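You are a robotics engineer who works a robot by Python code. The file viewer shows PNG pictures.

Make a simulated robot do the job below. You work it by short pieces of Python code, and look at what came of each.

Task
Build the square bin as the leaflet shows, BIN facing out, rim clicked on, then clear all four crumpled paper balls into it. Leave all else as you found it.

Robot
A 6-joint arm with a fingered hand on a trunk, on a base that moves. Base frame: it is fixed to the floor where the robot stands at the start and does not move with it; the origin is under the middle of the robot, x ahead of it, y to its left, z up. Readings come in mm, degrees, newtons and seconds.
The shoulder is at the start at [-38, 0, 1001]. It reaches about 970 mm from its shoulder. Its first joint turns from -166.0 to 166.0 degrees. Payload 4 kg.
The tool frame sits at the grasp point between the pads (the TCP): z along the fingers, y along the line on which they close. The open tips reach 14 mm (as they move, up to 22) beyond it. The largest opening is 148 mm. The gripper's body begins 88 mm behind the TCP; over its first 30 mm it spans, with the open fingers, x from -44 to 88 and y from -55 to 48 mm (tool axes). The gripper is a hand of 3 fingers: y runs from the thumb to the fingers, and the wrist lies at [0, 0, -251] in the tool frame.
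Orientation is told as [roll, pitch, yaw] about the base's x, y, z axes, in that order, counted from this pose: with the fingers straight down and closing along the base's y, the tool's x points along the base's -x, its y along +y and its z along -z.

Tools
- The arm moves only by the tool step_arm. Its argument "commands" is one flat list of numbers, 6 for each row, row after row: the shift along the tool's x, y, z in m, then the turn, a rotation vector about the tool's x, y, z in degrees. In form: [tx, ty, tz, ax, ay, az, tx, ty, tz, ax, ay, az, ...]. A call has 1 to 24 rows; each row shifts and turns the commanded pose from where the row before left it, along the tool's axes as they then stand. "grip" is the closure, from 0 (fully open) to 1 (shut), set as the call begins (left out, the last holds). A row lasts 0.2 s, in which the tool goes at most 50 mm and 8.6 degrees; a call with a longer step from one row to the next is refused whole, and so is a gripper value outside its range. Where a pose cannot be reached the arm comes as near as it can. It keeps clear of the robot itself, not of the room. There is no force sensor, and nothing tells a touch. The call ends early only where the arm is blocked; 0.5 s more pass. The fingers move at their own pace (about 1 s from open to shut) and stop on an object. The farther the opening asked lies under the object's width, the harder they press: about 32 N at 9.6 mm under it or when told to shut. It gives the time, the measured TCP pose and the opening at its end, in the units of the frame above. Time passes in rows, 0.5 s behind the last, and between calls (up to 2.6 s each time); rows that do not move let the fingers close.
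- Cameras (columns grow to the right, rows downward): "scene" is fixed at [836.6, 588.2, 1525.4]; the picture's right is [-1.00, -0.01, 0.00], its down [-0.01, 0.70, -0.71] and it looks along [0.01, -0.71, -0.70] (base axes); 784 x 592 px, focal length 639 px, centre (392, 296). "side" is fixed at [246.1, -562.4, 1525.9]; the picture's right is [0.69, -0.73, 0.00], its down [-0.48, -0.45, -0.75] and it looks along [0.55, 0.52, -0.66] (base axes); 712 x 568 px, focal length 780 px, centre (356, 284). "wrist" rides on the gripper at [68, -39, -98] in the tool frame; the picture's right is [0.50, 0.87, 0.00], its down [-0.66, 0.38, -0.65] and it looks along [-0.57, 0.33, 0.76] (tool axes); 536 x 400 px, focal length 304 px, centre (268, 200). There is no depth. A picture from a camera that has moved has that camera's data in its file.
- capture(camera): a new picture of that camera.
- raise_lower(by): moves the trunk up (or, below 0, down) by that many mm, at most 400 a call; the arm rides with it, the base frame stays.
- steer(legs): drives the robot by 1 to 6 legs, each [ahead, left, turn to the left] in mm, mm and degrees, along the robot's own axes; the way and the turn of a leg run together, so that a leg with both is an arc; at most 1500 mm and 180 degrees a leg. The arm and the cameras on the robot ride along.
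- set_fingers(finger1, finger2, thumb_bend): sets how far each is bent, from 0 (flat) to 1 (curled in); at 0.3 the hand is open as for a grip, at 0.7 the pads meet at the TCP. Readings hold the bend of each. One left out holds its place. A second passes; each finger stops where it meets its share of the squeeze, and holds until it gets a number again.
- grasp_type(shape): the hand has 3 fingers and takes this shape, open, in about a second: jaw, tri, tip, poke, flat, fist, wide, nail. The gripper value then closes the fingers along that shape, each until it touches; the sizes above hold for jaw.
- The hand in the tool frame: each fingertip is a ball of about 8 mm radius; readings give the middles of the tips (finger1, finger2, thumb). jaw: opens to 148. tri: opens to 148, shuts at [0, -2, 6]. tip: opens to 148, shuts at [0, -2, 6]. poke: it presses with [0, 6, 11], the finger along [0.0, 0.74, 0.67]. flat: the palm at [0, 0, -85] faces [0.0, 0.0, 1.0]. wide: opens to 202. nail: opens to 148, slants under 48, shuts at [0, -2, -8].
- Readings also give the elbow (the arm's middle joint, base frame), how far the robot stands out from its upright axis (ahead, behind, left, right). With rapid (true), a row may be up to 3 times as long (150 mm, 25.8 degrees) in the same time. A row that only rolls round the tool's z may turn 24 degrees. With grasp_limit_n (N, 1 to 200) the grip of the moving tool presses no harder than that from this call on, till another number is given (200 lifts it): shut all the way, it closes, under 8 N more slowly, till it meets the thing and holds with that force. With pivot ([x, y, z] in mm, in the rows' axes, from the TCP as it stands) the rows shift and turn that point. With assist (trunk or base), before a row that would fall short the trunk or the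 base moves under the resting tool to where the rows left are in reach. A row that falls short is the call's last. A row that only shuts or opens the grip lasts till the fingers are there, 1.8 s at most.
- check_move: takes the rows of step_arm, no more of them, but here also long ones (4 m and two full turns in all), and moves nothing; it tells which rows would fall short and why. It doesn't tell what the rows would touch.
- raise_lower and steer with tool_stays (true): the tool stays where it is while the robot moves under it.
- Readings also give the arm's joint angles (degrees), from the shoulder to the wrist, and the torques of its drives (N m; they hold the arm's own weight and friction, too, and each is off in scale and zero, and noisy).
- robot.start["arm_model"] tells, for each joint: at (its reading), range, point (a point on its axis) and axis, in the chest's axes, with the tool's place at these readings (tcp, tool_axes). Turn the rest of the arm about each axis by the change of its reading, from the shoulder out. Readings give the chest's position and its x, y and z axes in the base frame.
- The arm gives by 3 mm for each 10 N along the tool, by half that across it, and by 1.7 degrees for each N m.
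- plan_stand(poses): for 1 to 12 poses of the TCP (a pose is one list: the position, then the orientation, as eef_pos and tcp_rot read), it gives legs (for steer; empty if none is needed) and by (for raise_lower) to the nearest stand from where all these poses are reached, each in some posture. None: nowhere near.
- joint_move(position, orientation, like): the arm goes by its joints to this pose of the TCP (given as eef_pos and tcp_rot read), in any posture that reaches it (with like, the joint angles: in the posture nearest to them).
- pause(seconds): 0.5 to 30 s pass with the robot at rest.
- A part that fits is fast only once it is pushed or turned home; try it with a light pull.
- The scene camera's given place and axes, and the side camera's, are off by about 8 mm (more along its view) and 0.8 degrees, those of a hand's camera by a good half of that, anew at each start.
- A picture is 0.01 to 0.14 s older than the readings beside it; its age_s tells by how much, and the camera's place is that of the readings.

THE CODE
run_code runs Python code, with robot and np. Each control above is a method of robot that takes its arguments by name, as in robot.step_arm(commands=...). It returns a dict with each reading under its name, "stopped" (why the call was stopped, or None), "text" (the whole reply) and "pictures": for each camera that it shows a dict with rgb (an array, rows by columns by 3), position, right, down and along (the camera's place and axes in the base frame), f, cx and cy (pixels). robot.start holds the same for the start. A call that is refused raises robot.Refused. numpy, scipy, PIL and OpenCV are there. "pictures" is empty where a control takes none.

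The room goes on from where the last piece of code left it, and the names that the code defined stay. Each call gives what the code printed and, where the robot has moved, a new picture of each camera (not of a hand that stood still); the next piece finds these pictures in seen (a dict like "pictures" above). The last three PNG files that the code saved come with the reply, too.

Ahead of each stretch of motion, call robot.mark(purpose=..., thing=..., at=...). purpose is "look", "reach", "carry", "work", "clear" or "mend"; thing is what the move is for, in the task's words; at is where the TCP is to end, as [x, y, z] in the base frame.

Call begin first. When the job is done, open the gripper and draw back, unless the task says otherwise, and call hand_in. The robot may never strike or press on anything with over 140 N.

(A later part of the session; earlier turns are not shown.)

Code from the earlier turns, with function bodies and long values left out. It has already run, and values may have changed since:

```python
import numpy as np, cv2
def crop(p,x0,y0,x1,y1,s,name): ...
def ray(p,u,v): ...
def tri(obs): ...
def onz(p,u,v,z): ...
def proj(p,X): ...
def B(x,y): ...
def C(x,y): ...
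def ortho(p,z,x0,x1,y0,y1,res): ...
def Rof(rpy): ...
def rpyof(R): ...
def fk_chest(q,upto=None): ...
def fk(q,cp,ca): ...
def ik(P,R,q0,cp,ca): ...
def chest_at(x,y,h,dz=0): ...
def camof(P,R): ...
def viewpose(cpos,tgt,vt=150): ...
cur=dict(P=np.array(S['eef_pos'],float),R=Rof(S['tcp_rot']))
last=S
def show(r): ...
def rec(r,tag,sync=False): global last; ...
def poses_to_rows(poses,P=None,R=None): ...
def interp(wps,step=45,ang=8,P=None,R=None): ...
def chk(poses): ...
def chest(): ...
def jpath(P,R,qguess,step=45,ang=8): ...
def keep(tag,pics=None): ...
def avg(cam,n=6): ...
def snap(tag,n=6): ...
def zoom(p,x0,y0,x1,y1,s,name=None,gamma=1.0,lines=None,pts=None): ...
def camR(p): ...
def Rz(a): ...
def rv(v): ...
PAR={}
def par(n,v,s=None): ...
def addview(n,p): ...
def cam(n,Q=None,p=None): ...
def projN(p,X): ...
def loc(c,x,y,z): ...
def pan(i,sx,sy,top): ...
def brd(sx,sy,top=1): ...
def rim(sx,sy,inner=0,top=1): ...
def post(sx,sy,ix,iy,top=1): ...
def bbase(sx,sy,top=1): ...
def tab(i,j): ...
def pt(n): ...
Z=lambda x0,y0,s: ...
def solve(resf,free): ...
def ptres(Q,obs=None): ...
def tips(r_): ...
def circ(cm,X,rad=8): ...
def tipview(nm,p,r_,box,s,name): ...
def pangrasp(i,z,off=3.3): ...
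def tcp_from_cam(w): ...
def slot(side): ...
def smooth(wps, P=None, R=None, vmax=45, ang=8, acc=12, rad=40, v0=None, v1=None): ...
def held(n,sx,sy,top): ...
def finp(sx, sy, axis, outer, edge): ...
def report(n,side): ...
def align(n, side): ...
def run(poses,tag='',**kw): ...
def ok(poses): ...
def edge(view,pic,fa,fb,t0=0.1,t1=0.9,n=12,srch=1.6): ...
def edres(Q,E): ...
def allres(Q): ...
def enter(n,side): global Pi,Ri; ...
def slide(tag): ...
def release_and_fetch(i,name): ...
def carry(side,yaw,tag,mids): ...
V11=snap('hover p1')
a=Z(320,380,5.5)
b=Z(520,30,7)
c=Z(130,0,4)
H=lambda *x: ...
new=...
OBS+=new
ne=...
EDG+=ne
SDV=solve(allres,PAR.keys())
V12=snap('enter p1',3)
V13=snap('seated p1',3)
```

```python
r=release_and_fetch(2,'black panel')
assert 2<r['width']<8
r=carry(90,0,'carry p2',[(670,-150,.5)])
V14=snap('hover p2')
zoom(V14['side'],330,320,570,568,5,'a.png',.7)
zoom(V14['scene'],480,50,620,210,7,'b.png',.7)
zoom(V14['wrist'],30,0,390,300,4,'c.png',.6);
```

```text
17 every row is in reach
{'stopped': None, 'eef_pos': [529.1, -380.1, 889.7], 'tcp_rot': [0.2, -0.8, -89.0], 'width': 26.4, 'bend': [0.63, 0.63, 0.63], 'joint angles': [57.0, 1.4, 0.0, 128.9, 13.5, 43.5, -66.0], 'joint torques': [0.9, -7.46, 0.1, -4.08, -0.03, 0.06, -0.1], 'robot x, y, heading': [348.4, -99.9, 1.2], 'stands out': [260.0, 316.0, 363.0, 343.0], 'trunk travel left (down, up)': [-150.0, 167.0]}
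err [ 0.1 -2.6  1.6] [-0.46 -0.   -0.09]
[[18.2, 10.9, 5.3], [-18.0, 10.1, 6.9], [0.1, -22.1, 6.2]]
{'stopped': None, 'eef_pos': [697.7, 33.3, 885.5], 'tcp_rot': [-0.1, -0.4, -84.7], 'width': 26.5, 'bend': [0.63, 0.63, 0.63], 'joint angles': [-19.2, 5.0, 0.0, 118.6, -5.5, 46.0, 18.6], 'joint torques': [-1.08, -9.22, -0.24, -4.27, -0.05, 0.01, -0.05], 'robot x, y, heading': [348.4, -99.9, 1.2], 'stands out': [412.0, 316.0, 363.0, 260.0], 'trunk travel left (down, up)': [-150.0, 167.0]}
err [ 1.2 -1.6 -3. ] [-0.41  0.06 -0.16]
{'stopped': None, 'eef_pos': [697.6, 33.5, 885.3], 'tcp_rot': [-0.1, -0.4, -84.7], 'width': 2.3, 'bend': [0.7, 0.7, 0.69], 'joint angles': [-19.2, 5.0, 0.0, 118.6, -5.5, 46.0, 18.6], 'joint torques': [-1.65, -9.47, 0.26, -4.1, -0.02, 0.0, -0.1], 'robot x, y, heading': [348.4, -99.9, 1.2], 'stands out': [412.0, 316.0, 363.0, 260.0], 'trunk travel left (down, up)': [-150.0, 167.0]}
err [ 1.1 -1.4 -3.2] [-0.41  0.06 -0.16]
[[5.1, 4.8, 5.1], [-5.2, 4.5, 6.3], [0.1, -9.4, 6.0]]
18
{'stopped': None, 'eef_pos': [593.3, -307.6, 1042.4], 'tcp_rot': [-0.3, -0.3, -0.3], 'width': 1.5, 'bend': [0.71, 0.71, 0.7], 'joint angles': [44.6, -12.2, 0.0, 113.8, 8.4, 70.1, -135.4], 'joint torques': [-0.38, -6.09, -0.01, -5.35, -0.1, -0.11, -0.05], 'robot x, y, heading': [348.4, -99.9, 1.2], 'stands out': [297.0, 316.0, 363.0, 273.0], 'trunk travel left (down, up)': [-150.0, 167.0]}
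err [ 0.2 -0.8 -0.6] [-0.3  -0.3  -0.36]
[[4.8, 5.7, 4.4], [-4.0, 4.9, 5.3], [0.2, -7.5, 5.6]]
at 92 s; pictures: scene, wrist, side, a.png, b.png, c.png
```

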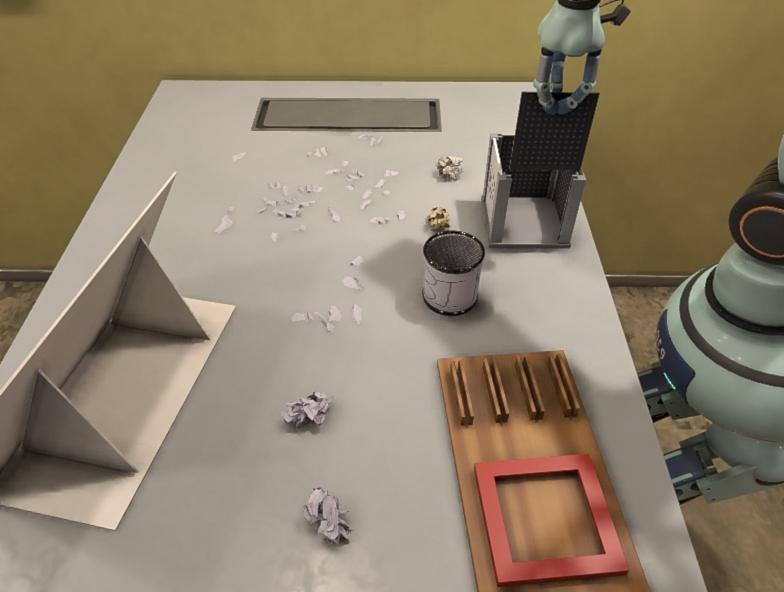

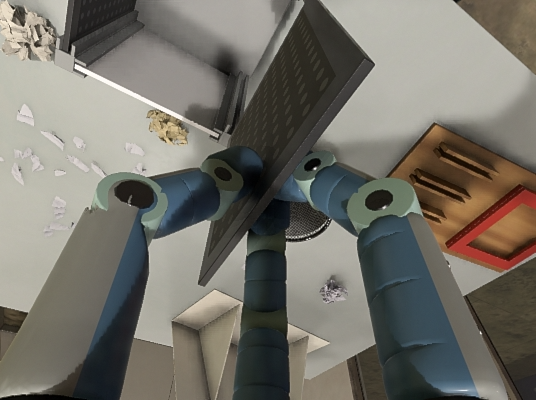

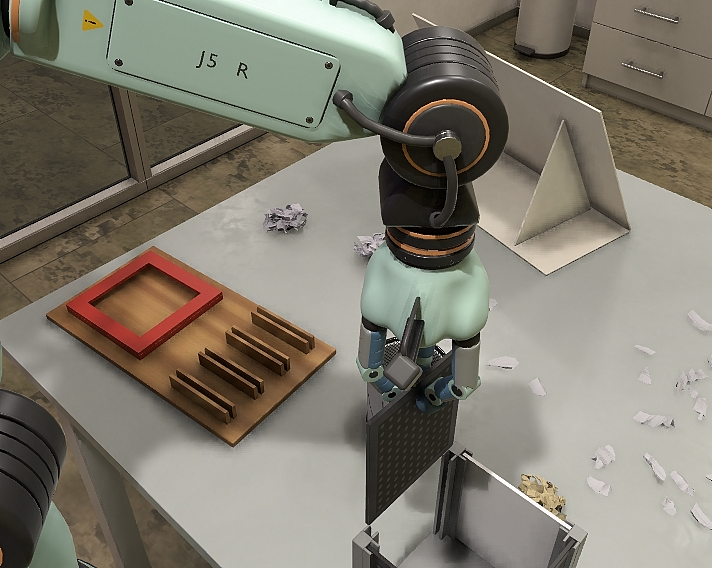

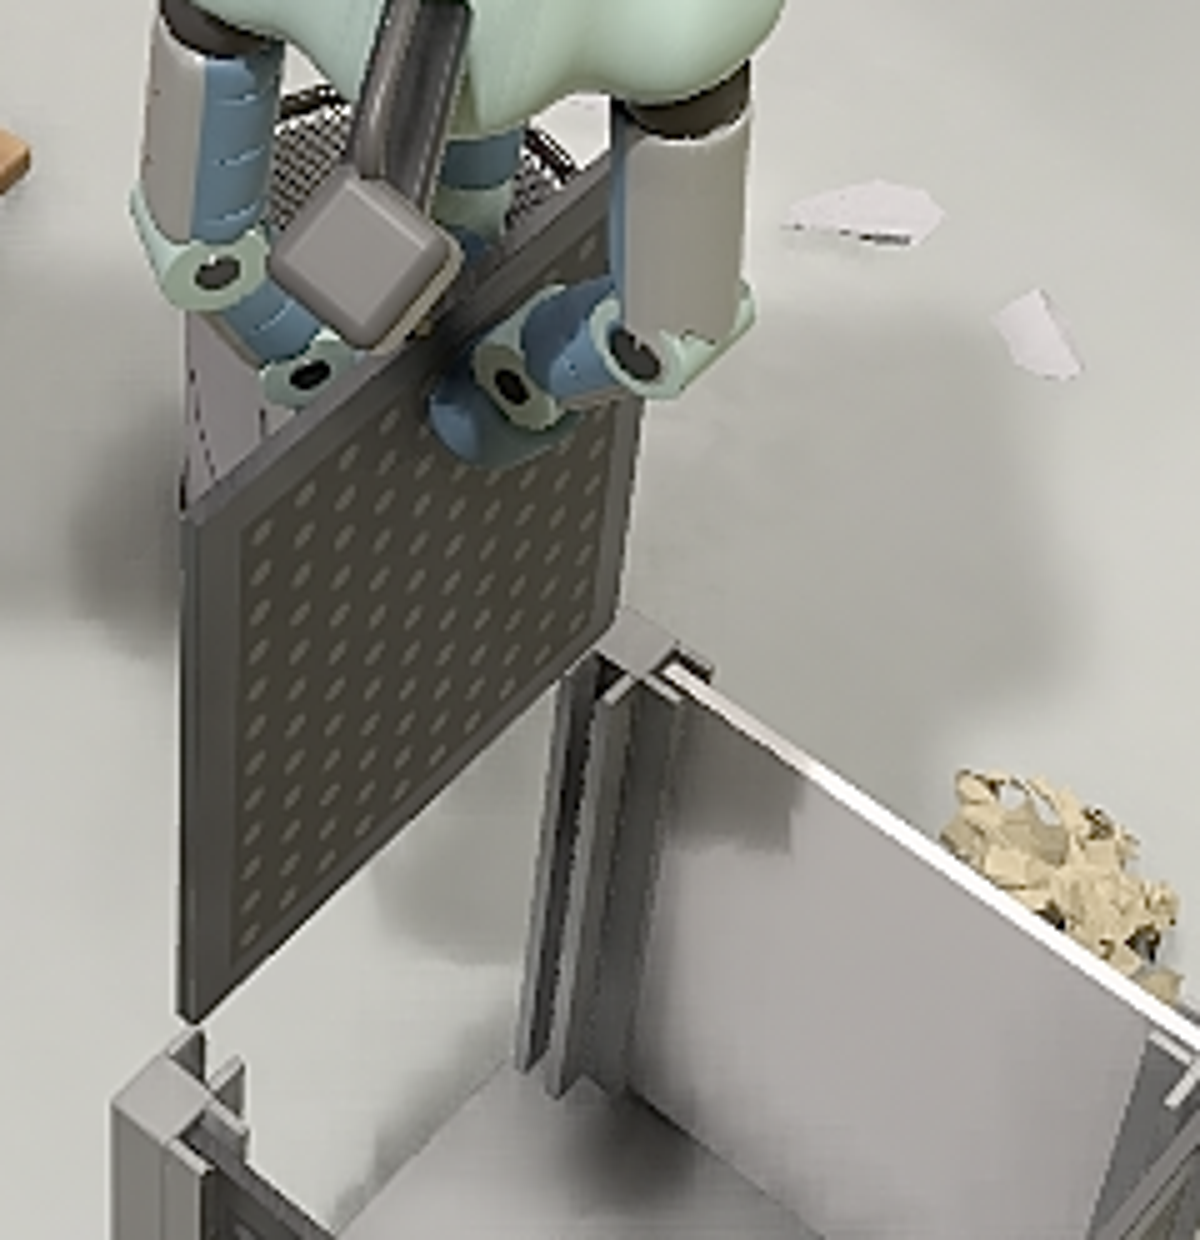

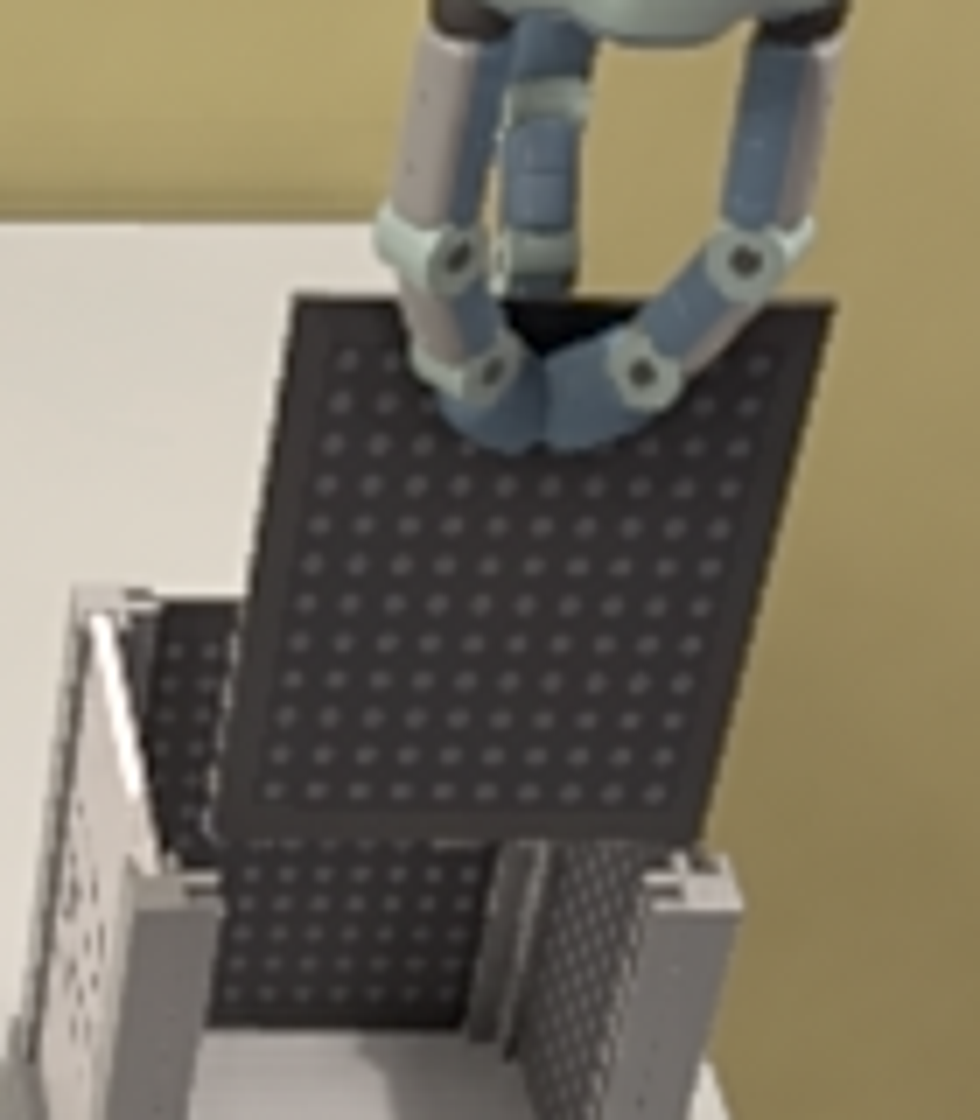

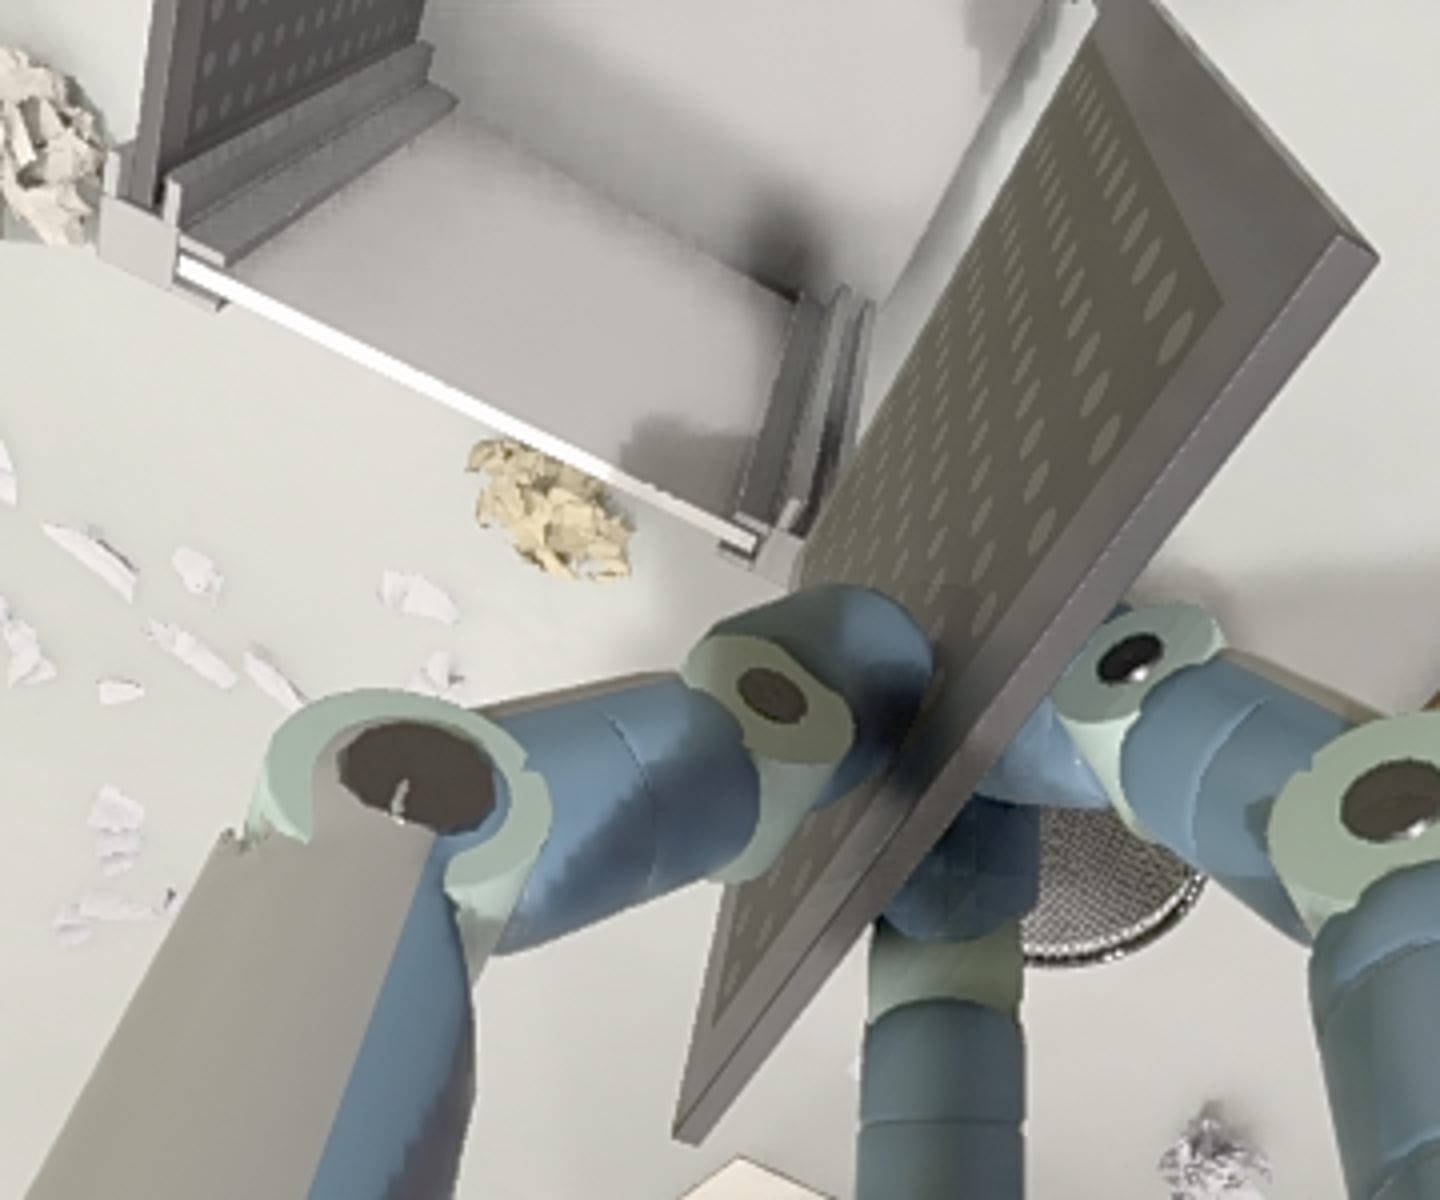

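```python
par('h2',[593,-309,1056,0,0,90],50)
addview('w14',V14['wrist']);a=Z(330,320,5);b=Z(480,50,7);c=Z(30,0,4);H=lambda *x:held('h2',*x)
new=[('side',H(-1,1,0),a(193,1026)),('side',H(1,1,0),a(177,1013)),('side',H(-1,1,1),a(197,524)),('side',H(1,1,1),a(181,513)),('side',H(-1,-1,0),a(615,624)),
('scene',H(-1,-1,1),b(294,293)),('scene',H(0,1,1),b(836,300)),('scene',H(1,1,0),b(697,841)),
('w14',H(-1,1,1),c(1342,233)),('w14',H(1,1,1),c(1381,259)),('w14',H(-1,-1,1),c(671,1139)),('w14',H(1,-1,1),c(698,1146)),('w14',H(-1,-1,0),c(804,553)),
('w14',post(1,-1,0,0),c(98,256)),('w14',post(1,-1,1,0),c(104,195)),('w14',post(1,-1,1,1),c(178,230)),('w14',post(1,1,0,1),c(751,568)),('w14',post(1,1,1,1),c(772,530)),('side',post(-1,1,0,0),a(112,1100))]
OBS+=new
SDV=solve(allres,PAR.keys());report('h2',90)
ne=[edge('w14',V14['wrist'],H(-1,1,0),H(-1,-1,0),.15,.7),edge('w14',V14['wrist'],H(1,1,0),H(1,1,1),.4,.9),
 edge('side',V14['side'],H(1,1,0),H(1,1,1),.1,.7),edge('side',V14['side'],H(-1,1,0),H(-1,-1,0),.1,.8),edge('side',V14['side'],H(-1,-1,0),H(-1,-1,1),.1,.4),
 edge('scene',V14['scene'],H(-1,-1,0),H(-1,-1,1),.55,.95),edge('scene',V14['scene'],H(1,1,0),H(1,1,1))]
EDG+=ne;print([len(e[3]) for e in ne])
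SDV=solve(allres,PAR.keys());report('h2',90)
for n in ['pdim','bin','h2','v_w14']: print(n,PAR[n].round(2),SDV[n].round(2))
print(ptres(PAR,new).round(1).reshape(-1,2).T,[float(edres(PAR,[e]).mean().round(2)) for e in ne])
```

```text
bot 1 [ 0.86 60.67 16.05]
bot -1 [  0.33 -56.9   16.84]
top 1 [  0.68  61.6  154.21]
top -1 [  0.15 -55.97 154.99]
groove bottoms at 60.62 half groove 4.03
[12, 12, 12, 12, 12, 12, 12]
bot 1 [ 0.55 60.69 15.93]
bot -1 [  0.04 -56.84  16.68]
top 1 [  0.6   61.58 154.07]
top -1 [  0.1  -55.96 154.82]
groove bottoms at 60.59 half groove 4.03
pdim [117.53   3.43 898.76] [0.21 0.06 2.74]
bin [ 593.5  -375.55    0.03   73.07   12.47  903.8    75.1   763.91] [0.49 0.47 0.07 0.15 0.07 2.76 0.37 2.85]
h2 [ 590.66 -308.37 1058.24   -0.02   -0.37   89.79] [0.48 0.48 2.74 0.08 0.08 0.1 ]
v_w14 [ 0.64 -0.83 -0.44 -0.02 -0.05 -0.04] [0.52 0.48 0.45 0.07 0.07 0.07]
[[-0.1  0.1  0.4  0.2  0.  -0.1 -0.   0.5  0.1  0.3  0.1  0.1 -2.7 -0.1  0.1 -0.1  0.2  0.7 -0. ]
 [ 0.6  0.8 -0.  -0.3  0.  -0.2  0.2  0.3 -0.4  0.1 -0.3  0.   2.2  0.1 -0.2  0.1  0.7 -0.7 -0.1]] [-0.02, -0.02, -0.01, 0.07, 0.02, 0.04, -0.03]
at 92 s; pictures: none, as the robot has not moved
```

```python
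OBS.remove(new[12])
enter('h2',90)
V15=snap('enter p2',3)
zoom(V15['scene'],480,50,620,210,5,'b.png',.7)
zoom(V15['side'],330,320,570,568,4,'a.png',.7);
```

```text
dR [0.02 0.37 0.25]
[ 595.78810886 -307.08969618 1026.67891381] [ 593.08195076 -306.75530349 1043.        ]
{'stopped': None, 'eef_pos': [594.4, -308.7, 1014.8], 'tcp_rot': [-0.3, 0.4, 0.2], 'width': 1.5, 'bend': [0.71, 0.71, 0.7], 'joint angles': [43.3, -10.5, 0.0, 116.8, 8.1, 65.7, -135.1], 'joint torques': [-0.06, -6.71, -0.27, -4.59, 0.06, -0.07, -0.12], 'robot x, y, heading': [348.4, -99.9, 1.2], 'stands out': [302.0, 316.0, 363.0, 273.0], 'trunk travel left (down, up)': [-150.0, 167.0]}
err [-1.4 -1.6  0.1] [-0.32  0.03 -0.1 ]
[[4.8, 5.7, 4.4], [-4.0, 4.9, 5.3], [0.2, -7.5, 5.6]]
at 94 s; pictures: scene, wrist, side, b.png, a.png
```

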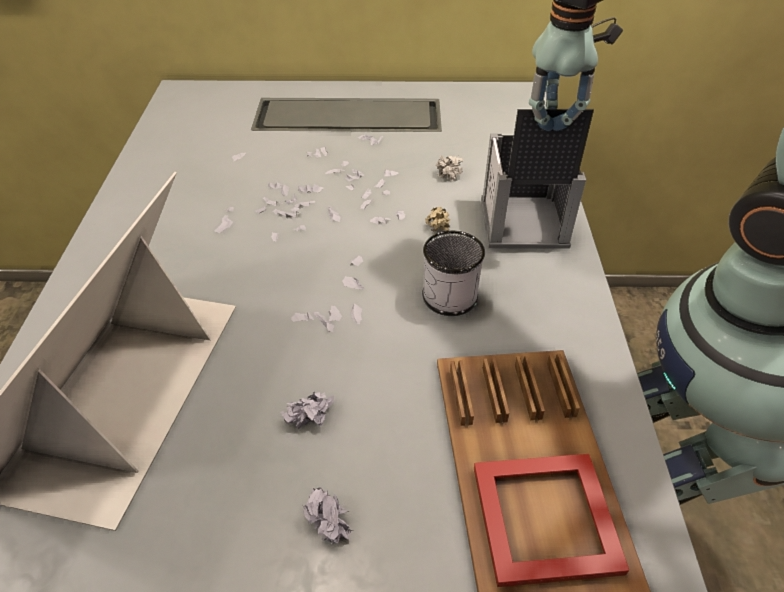

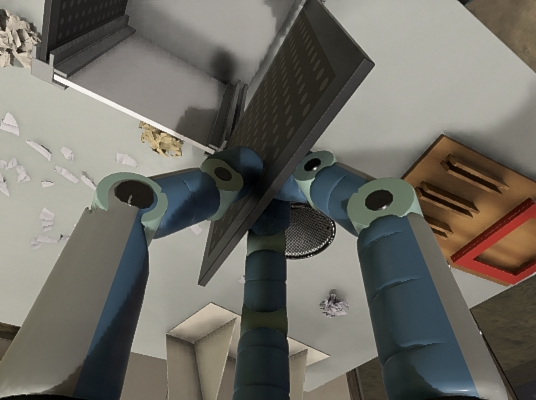

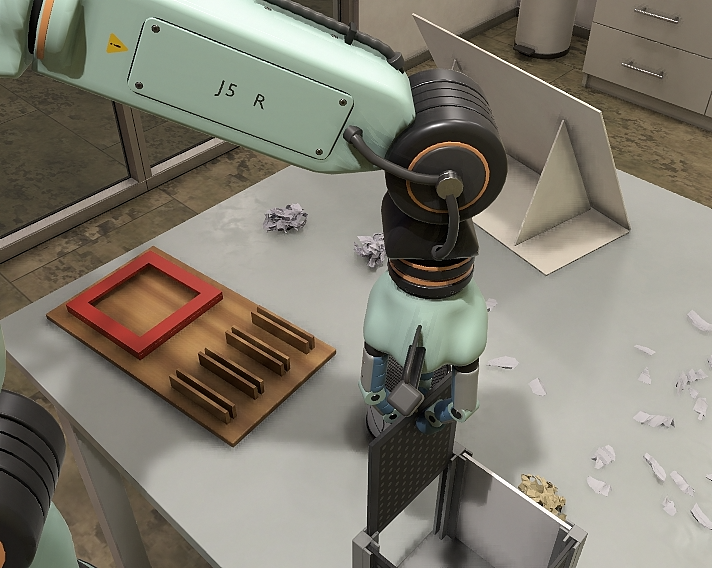

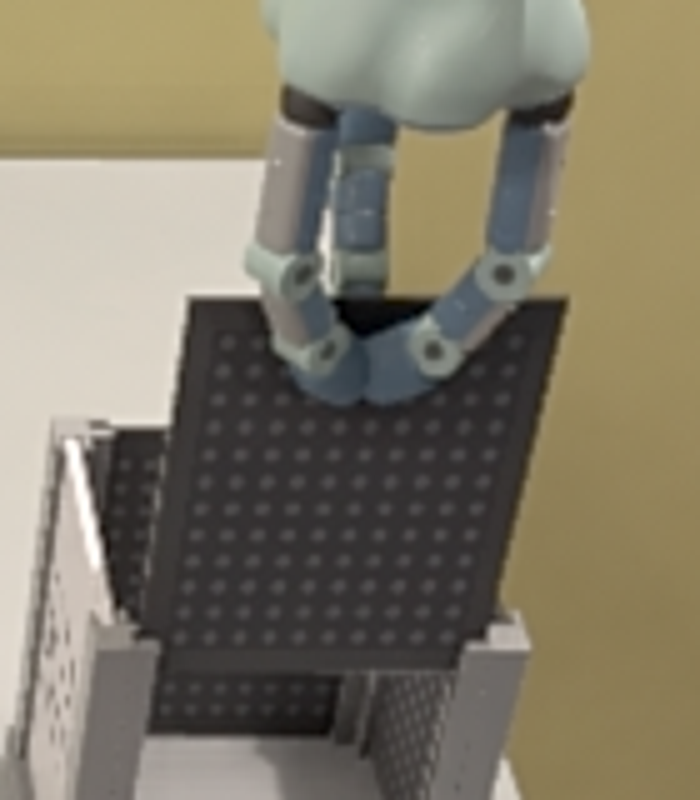

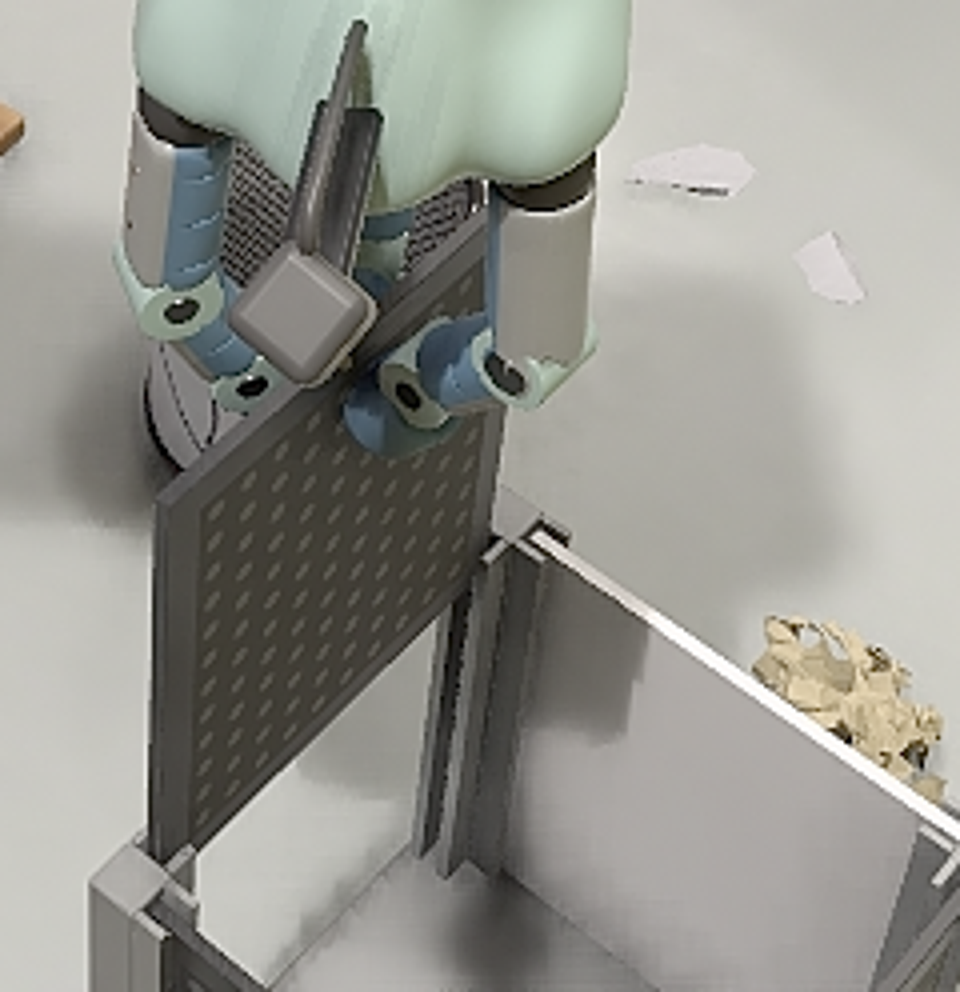

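```python
slide('slide p2')
V16=snap('seated p2',3)
zoom(V16['wrist'],0,0,536,400,2.2,'c.png',.6)
zoom(V14['side'],55,240,235,370,8,'a.png',.6)
zoom(V14['scene'],465,445,640,592,7,'b.png',.6);print(PAR['rim'],PAR['board'],PAR['table'])
```

```text
{'stopped': None, 'eef_pos': [595.2, -309.0, 888.8], 'tcp_rot': [-0.3, 0.3, 0.2], 'width': 1.6, 'bend': [0.71, 0.71, 0.7], 'joint angles': [40.4, -0.3, 0.0, 128.6, 10.1, 43.5, -136.2], 'joint torques': [-0.31, -6.01, -0.86, -2.74, 0.08, -0.57, -0.09], 'robot x, y, heading': [348.4, -99.9, 1.2], 'stands out': [306.0, 316.0, 363.0, 274.0], 'trunk travel left (down, up)': [-150.0, 167.0]}
err [-0.6 -1.9  3.1] [-0.32 -0.07 -0.1 ]
[[4.8, 5.7, 4.4], [-3.7, 5.7, 4.9], [0.0, -8.1, 5.2]]
[649.88816209 226.83750872   5.53542361  77.44337454  55.98302783 773.40109358] [656.68850001 139.97197856   5.68983347  99.33248488 182.89456384 760.62361544] [ 753.24396934  465.54954332 1446.18894058 -951.86109383  350.13352651]
at 97 s; pictures: scene, wrist, side, c.png, a.png, b.png
```

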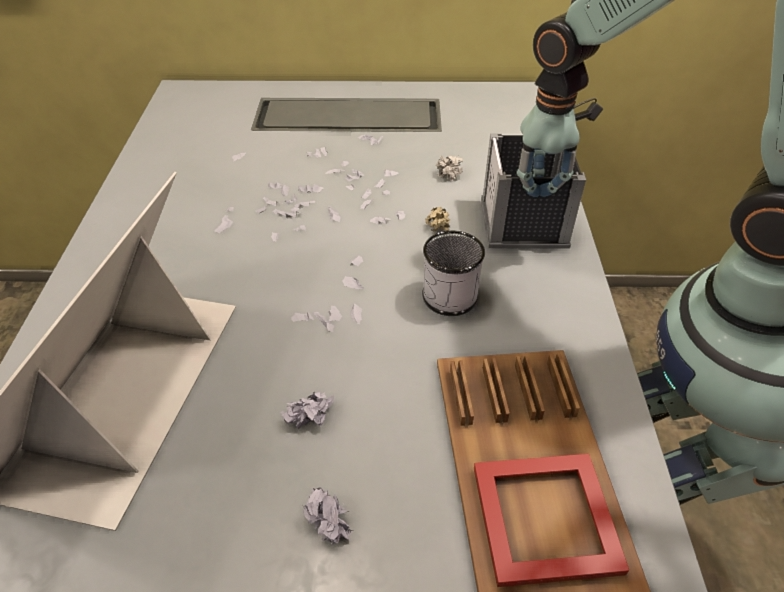

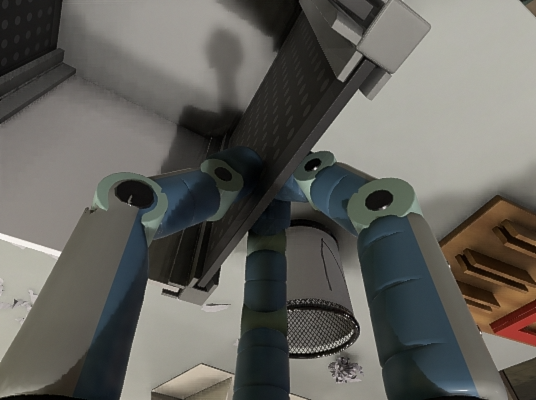

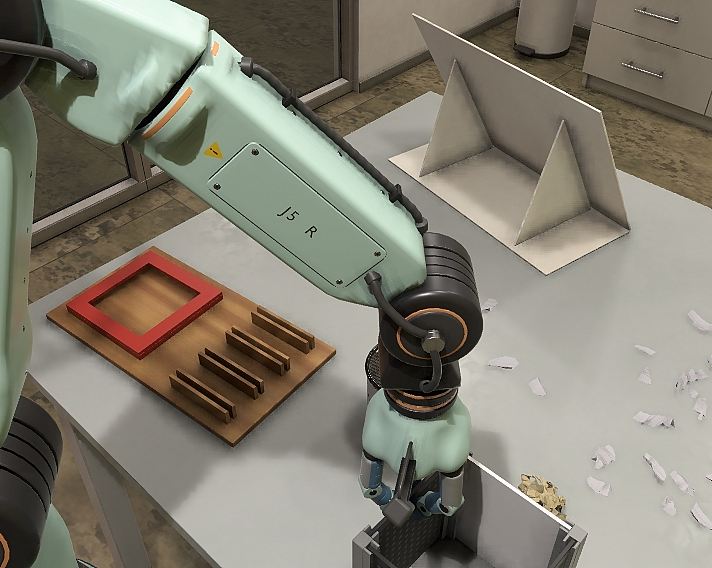

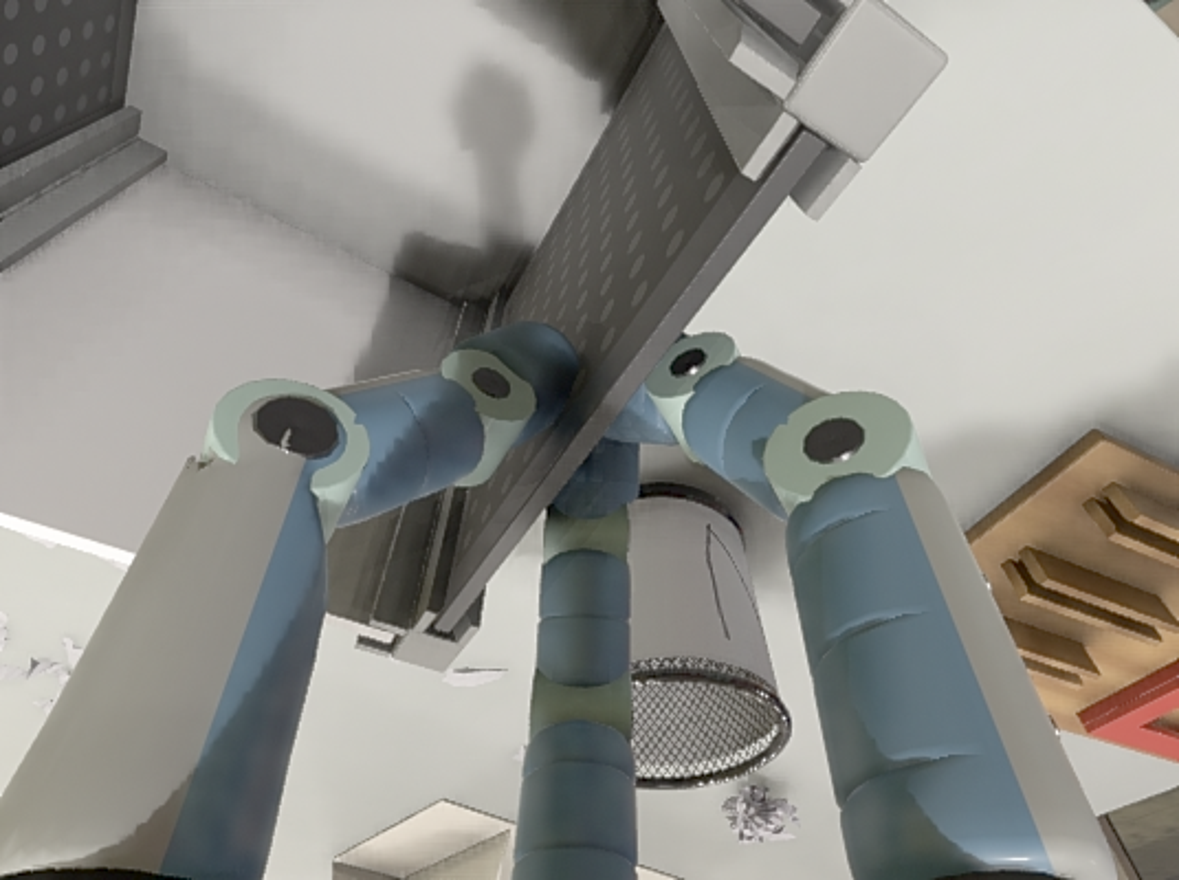

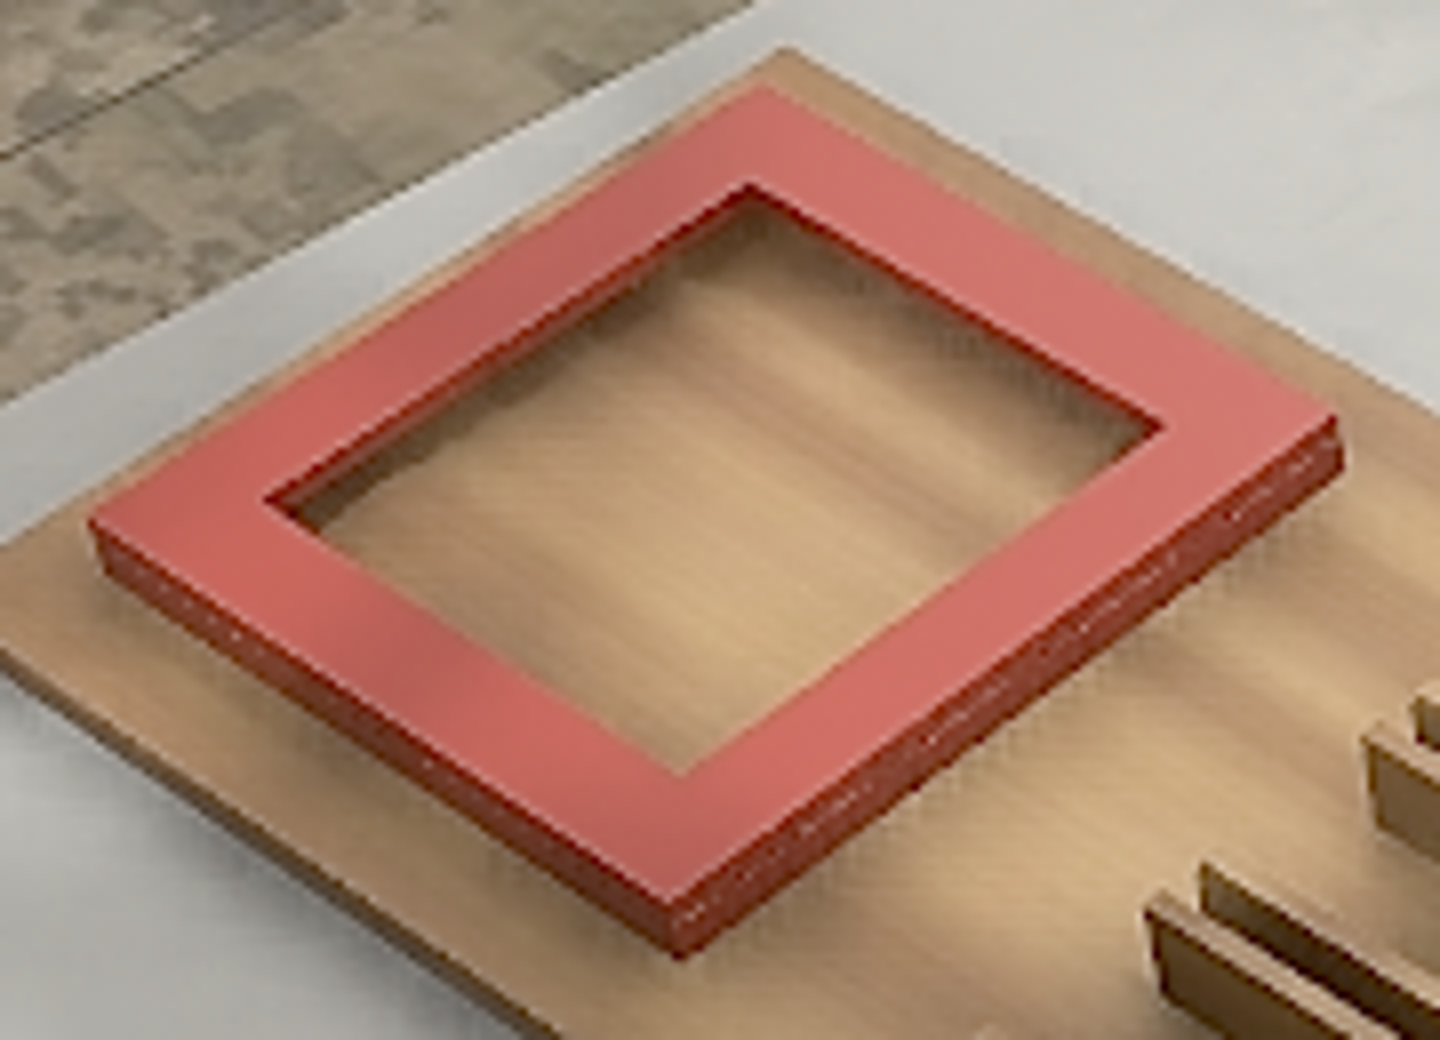

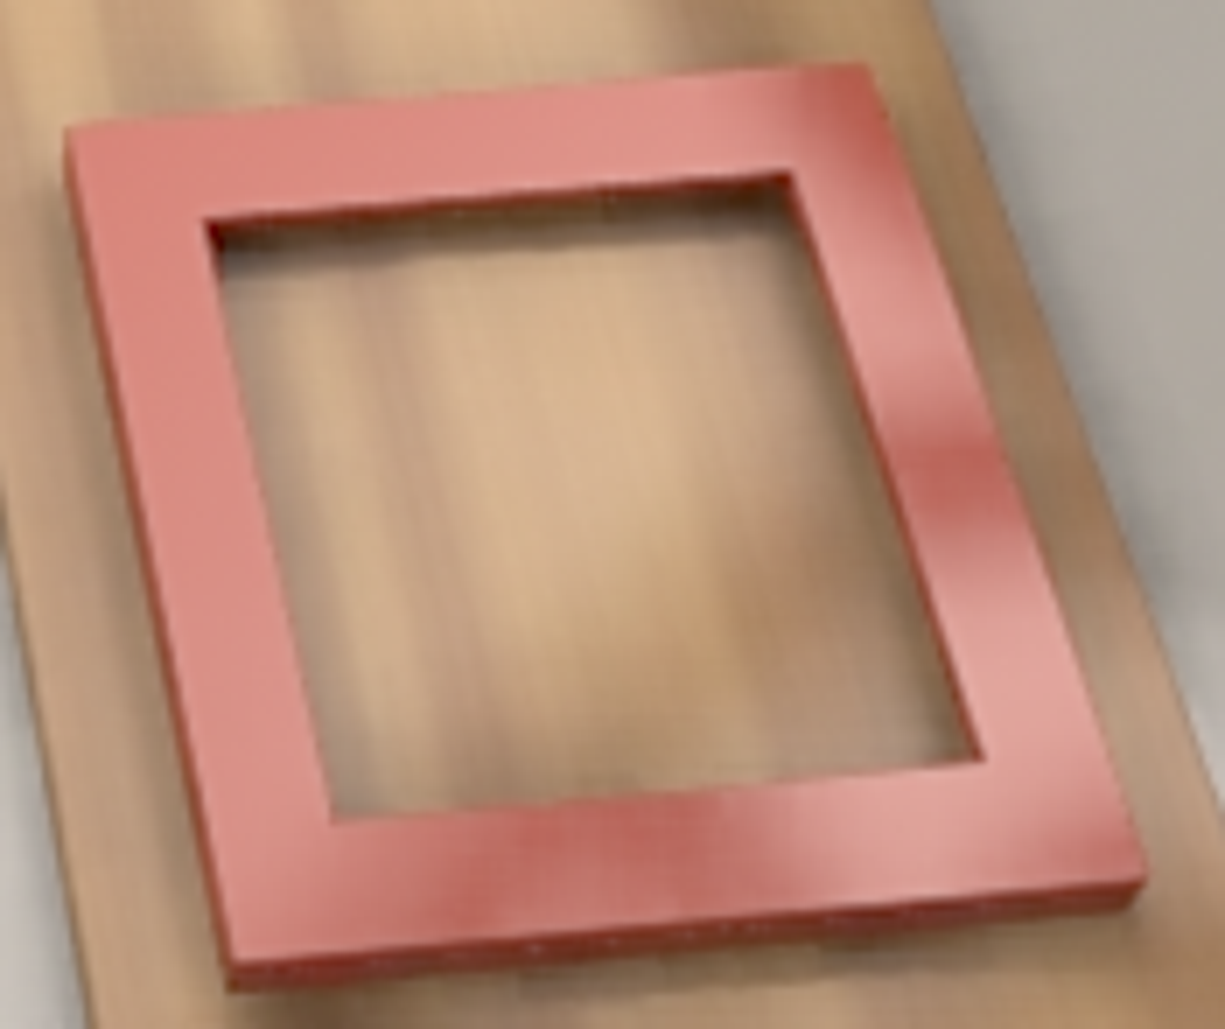

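```python
P,R=cur['P'].copy(),cur['R'].copy()
rm=PAR['rim'];Rg=Rof([0,0,rm[2]]);G=loc(rm,0,-(rm[3]+rm[4])/2+6.25,776)
ps=smooth([(np.r_[P[:2],955],R),([625,-60,950],Rof([0,0,3])),(G+[0,0,75],Rg),(G+[0,0,17],Rg)],v0=10,v1=8,rad=25)
print(len(ps),ok(ps),G)
robot.mark(purpose='clear',thing='black panel',at=[float(P[0]),float(P[1]),955.])
r=run([(P,R)],'release',grip=0.6);assert r['width']>30
robot.mark(purpose='reach',thing='rim',at=[float(x) for x in G])
r=run(ps,'to rim');print(r['fingertips'])
V17=snap('pre rim')
tipview('side',V17['side'],last,(90,230,260,380),7,'a.png')
tipview('scene',V17['scene'],last,(460,390,630,520),7,'b.png')
zoom(V17['wrist'],0,0,536,400,2.5,'c.png',.7);
```

```text
18 every row is in reach [655.7205118  166.65626251 776.        ]
{'stopped': None, 'eef_pos': [595.4, -309.2, 885.1], 'tcp_rot': [-0.3, 0.3, 0.2], 'width': 60.1, 'bend': [0.54, 0.54, 0.54], 'joint angles': [40.4, 0.0, 0.0, 128.7, 10.1, 43.1, -136.3], 'joint torques': [0.23, -8.18, -0.05, -4.18, 0.03, 0.07, -0.08], 'robot x, y, heading': [348.4, -99.9, 1.2], 'stands out': [314.0, 316.0, 363.0, 291.0], 'trunk travel left (down, up)': [-150.0, 167.0]}
err [-0.4 -2.1 -0.6] [-0.32 -0.07 -0.1 ]
{'stopped': None, 'eef_pos': [656.3, 163.1, 791.2], 'tcp_rot': [-0.4, 0.0, 5.5], 'width': 59.8, 'bend': [0.54, 0.54, 0.54], 'joint angles': [-37.2, 20.1, 0.0, 117.5, -12.7, 34.2, -47.0], 'joint torques': [-1.65, -12.16, -0.15, -3.23, 0.0, -0.01, -0.1], 'robot x, y, heading': [348.4, -99.9, 1.2], 'stands out': [381.0, 316.0, 363.0, 260.0], 'trunk travel left (down, up)': [-150.0, 167.0]}
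err [ 0.6 -3.6 -1.8] [-0.4  -0.04 -0.04]
[[32.6, 18.8, 6.3], [-32.5, 19.3, 5.7], [0.0, -38.4, 5.7]]
at 102 s; pictures: scene, wrist, side, a.png, b.png, c.png
```

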